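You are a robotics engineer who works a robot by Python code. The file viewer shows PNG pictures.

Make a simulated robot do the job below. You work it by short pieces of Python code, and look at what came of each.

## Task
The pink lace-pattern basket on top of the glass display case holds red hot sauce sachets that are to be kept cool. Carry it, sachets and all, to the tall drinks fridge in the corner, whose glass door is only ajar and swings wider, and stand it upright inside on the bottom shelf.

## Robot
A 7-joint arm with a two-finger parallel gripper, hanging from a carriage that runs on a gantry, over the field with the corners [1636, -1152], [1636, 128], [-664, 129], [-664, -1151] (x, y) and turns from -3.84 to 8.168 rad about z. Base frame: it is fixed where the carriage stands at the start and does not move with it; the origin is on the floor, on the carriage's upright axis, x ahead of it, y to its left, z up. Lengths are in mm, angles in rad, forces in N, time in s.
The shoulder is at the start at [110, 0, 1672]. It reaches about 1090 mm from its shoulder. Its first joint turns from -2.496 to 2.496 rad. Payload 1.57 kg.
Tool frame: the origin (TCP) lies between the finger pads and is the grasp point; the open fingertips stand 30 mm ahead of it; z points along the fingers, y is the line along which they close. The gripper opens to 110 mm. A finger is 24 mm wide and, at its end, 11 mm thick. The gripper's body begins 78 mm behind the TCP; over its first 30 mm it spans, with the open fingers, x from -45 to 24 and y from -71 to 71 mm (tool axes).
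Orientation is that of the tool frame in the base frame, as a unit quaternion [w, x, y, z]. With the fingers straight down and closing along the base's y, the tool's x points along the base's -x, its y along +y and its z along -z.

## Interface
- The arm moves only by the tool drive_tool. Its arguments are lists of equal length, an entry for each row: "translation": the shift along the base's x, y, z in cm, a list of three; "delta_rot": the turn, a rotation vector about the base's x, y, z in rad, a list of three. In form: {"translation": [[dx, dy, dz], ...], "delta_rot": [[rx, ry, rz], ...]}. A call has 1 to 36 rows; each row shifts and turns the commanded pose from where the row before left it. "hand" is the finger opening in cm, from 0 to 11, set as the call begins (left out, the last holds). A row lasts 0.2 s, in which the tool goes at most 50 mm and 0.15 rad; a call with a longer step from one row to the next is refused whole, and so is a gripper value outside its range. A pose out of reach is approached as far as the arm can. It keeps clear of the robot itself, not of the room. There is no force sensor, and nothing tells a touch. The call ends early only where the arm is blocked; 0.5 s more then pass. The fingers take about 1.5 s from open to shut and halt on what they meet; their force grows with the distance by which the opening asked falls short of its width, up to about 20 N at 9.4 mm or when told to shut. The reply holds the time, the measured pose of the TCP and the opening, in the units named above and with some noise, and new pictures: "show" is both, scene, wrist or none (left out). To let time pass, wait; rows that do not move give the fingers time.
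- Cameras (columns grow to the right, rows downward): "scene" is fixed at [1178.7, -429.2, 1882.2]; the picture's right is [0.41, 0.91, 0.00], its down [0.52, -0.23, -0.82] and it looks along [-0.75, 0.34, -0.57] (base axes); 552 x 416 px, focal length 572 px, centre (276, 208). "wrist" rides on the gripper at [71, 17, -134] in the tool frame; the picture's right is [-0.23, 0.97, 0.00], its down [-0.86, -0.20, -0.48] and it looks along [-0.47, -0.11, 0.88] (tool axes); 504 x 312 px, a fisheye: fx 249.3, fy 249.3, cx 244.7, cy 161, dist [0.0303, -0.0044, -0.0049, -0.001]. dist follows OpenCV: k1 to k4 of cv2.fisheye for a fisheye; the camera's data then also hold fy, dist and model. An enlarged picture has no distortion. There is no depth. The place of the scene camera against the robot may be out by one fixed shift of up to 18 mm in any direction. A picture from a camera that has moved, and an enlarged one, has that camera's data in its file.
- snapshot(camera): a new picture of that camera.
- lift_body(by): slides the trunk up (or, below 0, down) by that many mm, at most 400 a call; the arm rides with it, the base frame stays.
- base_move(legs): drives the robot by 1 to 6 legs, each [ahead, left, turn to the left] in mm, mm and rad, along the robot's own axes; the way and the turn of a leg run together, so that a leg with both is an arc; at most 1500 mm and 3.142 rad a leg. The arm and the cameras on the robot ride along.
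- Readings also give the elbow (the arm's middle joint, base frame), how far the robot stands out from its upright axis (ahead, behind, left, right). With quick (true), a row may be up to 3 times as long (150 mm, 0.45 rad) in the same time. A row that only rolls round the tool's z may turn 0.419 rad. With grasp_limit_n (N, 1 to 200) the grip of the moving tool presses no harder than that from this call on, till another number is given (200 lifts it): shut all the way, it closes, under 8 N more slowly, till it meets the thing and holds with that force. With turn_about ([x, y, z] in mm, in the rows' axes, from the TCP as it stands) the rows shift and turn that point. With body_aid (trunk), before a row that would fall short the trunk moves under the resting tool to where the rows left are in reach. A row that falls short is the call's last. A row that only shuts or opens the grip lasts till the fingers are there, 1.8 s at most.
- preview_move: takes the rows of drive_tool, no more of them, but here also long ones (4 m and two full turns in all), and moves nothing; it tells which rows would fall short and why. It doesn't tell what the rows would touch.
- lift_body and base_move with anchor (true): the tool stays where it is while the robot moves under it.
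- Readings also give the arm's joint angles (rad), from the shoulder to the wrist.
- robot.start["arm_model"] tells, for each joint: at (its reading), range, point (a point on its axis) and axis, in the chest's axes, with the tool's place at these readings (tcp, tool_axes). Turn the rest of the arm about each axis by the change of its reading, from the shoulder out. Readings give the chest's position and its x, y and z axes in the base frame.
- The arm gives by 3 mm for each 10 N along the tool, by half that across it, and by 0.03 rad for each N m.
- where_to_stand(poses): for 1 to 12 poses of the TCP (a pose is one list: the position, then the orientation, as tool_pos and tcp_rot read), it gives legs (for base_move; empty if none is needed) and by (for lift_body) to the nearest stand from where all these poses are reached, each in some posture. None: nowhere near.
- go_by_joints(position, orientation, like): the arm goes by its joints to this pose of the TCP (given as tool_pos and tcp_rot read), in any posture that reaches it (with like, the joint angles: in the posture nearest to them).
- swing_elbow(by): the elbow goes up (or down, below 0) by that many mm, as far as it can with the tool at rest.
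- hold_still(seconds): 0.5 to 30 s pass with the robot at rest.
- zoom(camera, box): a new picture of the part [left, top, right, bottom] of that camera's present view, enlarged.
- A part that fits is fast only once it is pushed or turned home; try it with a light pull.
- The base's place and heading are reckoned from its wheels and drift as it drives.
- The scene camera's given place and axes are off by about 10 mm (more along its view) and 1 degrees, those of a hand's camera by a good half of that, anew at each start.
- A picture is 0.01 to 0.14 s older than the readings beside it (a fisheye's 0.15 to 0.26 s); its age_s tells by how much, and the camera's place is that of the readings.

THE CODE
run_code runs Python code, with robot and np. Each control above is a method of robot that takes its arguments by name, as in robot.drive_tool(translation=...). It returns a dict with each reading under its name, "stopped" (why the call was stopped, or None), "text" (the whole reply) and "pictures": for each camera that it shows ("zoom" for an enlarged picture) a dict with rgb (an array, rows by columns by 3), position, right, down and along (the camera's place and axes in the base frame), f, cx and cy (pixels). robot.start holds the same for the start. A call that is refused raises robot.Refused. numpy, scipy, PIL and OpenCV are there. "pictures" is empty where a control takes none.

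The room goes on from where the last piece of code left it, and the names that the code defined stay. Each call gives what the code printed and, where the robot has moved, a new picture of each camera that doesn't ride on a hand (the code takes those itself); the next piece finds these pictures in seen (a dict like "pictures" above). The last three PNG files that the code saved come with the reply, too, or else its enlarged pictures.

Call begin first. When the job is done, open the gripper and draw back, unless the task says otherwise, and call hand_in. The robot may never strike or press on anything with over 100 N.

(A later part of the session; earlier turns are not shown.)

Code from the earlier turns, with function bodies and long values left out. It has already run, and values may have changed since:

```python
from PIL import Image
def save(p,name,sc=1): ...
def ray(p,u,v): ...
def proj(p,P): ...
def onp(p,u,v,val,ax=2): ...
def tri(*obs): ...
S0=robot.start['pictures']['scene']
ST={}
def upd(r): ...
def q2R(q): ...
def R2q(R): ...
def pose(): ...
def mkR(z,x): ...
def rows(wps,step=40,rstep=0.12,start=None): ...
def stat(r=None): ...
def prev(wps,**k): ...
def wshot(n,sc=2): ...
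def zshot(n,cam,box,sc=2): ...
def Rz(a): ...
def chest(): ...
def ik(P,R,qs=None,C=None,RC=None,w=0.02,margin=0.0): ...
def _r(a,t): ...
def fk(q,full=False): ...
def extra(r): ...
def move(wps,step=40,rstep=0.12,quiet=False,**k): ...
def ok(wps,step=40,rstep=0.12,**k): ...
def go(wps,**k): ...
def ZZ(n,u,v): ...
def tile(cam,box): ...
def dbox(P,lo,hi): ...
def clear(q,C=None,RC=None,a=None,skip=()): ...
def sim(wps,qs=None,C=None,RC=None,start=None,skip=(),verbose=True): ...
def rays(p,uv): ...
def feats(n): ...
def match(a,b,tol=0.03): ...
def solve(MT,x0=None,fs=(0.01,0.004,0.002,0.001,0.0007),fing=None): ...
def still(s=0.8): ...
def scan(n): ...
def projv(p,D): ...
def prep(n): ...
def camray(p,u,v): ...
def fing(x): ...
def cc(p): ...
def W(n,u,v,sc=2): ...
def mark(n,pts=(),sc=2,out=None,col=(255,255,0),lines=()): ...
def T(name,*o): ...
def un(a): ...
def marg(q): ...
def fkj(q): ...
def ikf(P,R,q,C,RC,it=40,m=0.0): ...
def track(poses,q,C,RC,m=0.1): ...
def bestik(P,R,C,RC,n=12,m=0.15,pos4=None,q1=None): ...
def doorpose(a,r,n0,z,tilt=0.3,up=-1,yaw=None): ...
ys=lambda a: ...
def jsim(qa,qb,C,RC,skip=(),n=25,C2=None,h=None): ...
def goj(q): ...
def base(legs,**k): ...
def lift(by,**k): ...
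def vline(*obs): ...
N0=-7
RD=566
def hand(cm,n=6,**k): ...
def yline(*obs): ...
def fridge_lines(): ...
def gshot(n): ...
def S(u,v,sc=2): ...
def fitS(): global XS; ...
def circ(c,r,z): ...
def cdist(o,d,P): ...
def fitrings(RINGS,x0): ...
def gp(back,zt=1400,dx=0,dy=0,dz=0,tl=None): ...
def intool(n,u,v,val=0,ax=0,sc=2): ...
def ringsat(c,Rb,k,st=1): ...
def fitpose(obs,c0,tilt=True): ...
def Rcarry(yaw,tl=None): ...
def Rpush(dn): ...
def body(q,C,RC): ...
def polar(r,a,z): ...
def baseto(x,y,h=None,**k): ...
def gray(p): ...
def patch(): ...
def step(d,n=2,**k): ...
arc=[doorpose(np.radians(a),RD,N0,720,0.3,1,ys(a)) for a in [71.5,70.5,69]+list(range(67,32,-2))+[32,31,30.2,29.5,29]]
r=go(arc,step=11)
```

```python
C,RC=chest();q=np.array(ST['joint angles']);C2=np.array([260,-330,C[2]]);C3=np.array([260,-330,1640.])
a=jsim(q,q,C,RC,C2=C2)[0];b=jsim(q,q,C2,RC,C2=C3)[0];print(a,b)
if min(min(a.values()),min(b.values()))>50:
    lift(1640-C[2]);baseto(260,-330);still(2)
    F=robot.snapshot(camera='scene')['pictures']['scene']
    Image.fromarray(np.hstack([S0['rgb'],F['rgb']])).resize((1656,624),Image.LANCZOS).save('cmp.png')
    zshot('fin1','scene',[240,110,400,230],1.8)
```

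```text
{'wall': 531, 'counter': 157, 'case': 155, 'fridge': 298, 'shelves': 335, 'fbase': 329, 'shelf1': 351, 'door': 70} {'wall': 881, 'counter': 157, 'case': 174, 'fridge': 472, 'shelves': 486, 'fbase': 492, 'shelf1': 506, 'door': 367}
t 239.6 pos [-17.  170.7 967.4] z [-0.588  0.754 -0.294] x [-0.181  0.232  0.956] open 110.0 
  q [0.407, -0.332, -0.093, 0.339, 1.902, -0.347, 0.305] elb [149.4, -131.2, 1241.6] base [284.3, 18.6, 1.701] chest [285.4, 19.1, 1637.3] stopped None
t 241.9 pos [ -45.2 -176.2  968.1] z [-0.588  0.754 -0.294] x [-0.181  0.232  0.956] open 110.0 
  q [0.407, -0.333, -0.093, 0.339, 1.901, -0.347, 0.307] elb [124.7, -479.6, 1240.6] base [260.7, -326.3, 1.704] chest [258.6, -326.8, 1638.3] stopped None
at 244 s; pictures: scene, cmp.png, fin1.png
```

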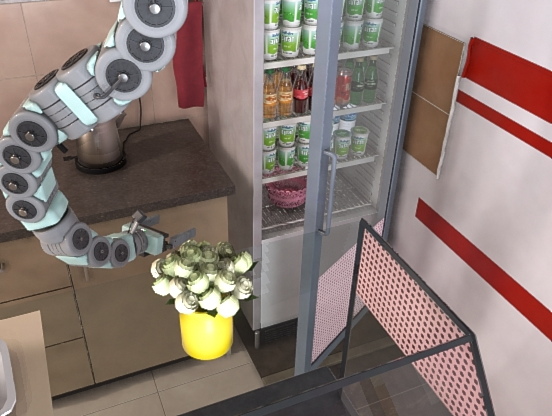

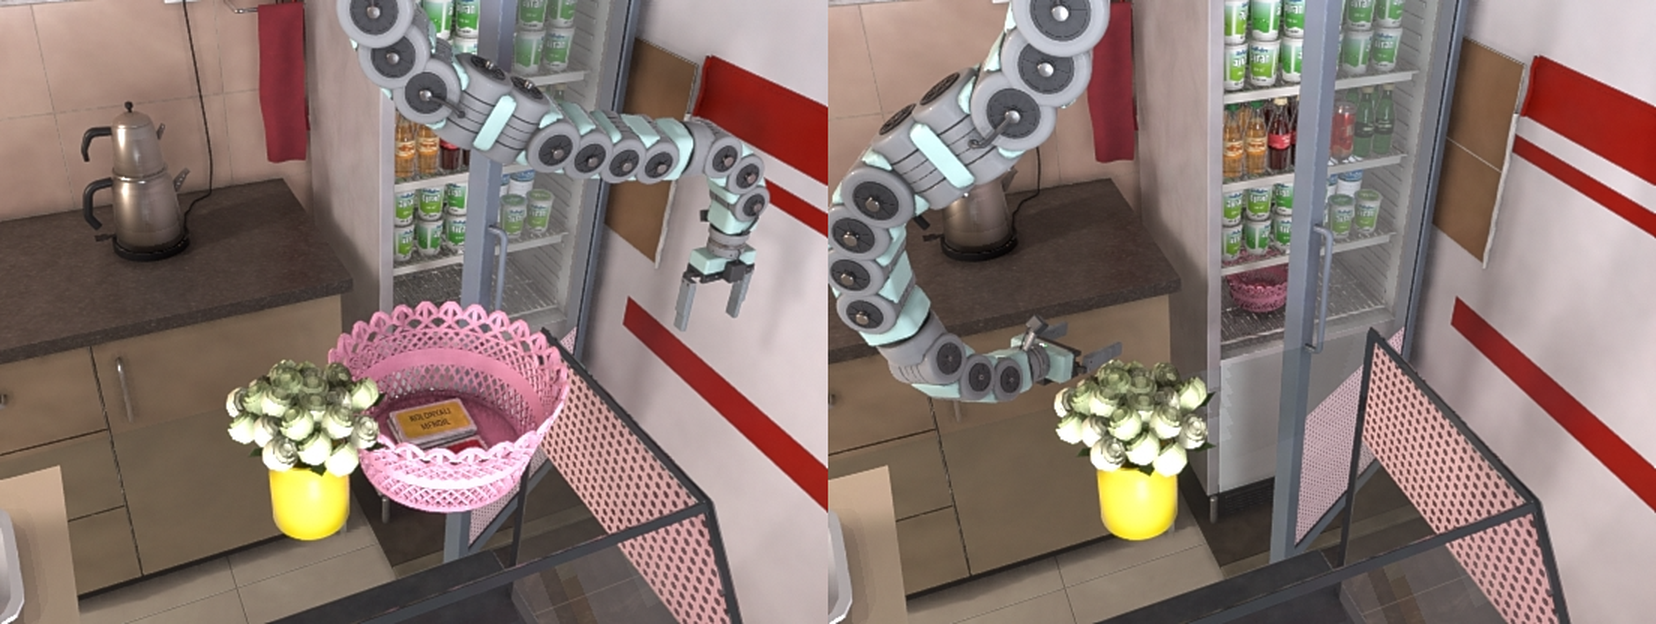

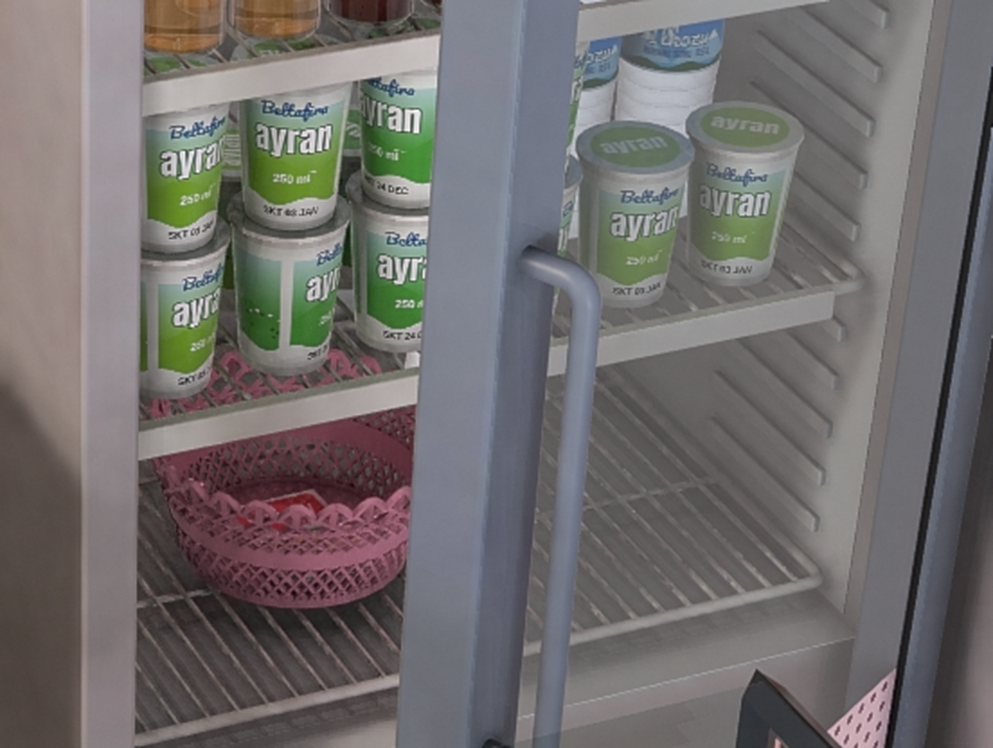

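Request:
hand_in()

```text
Handed in.
```

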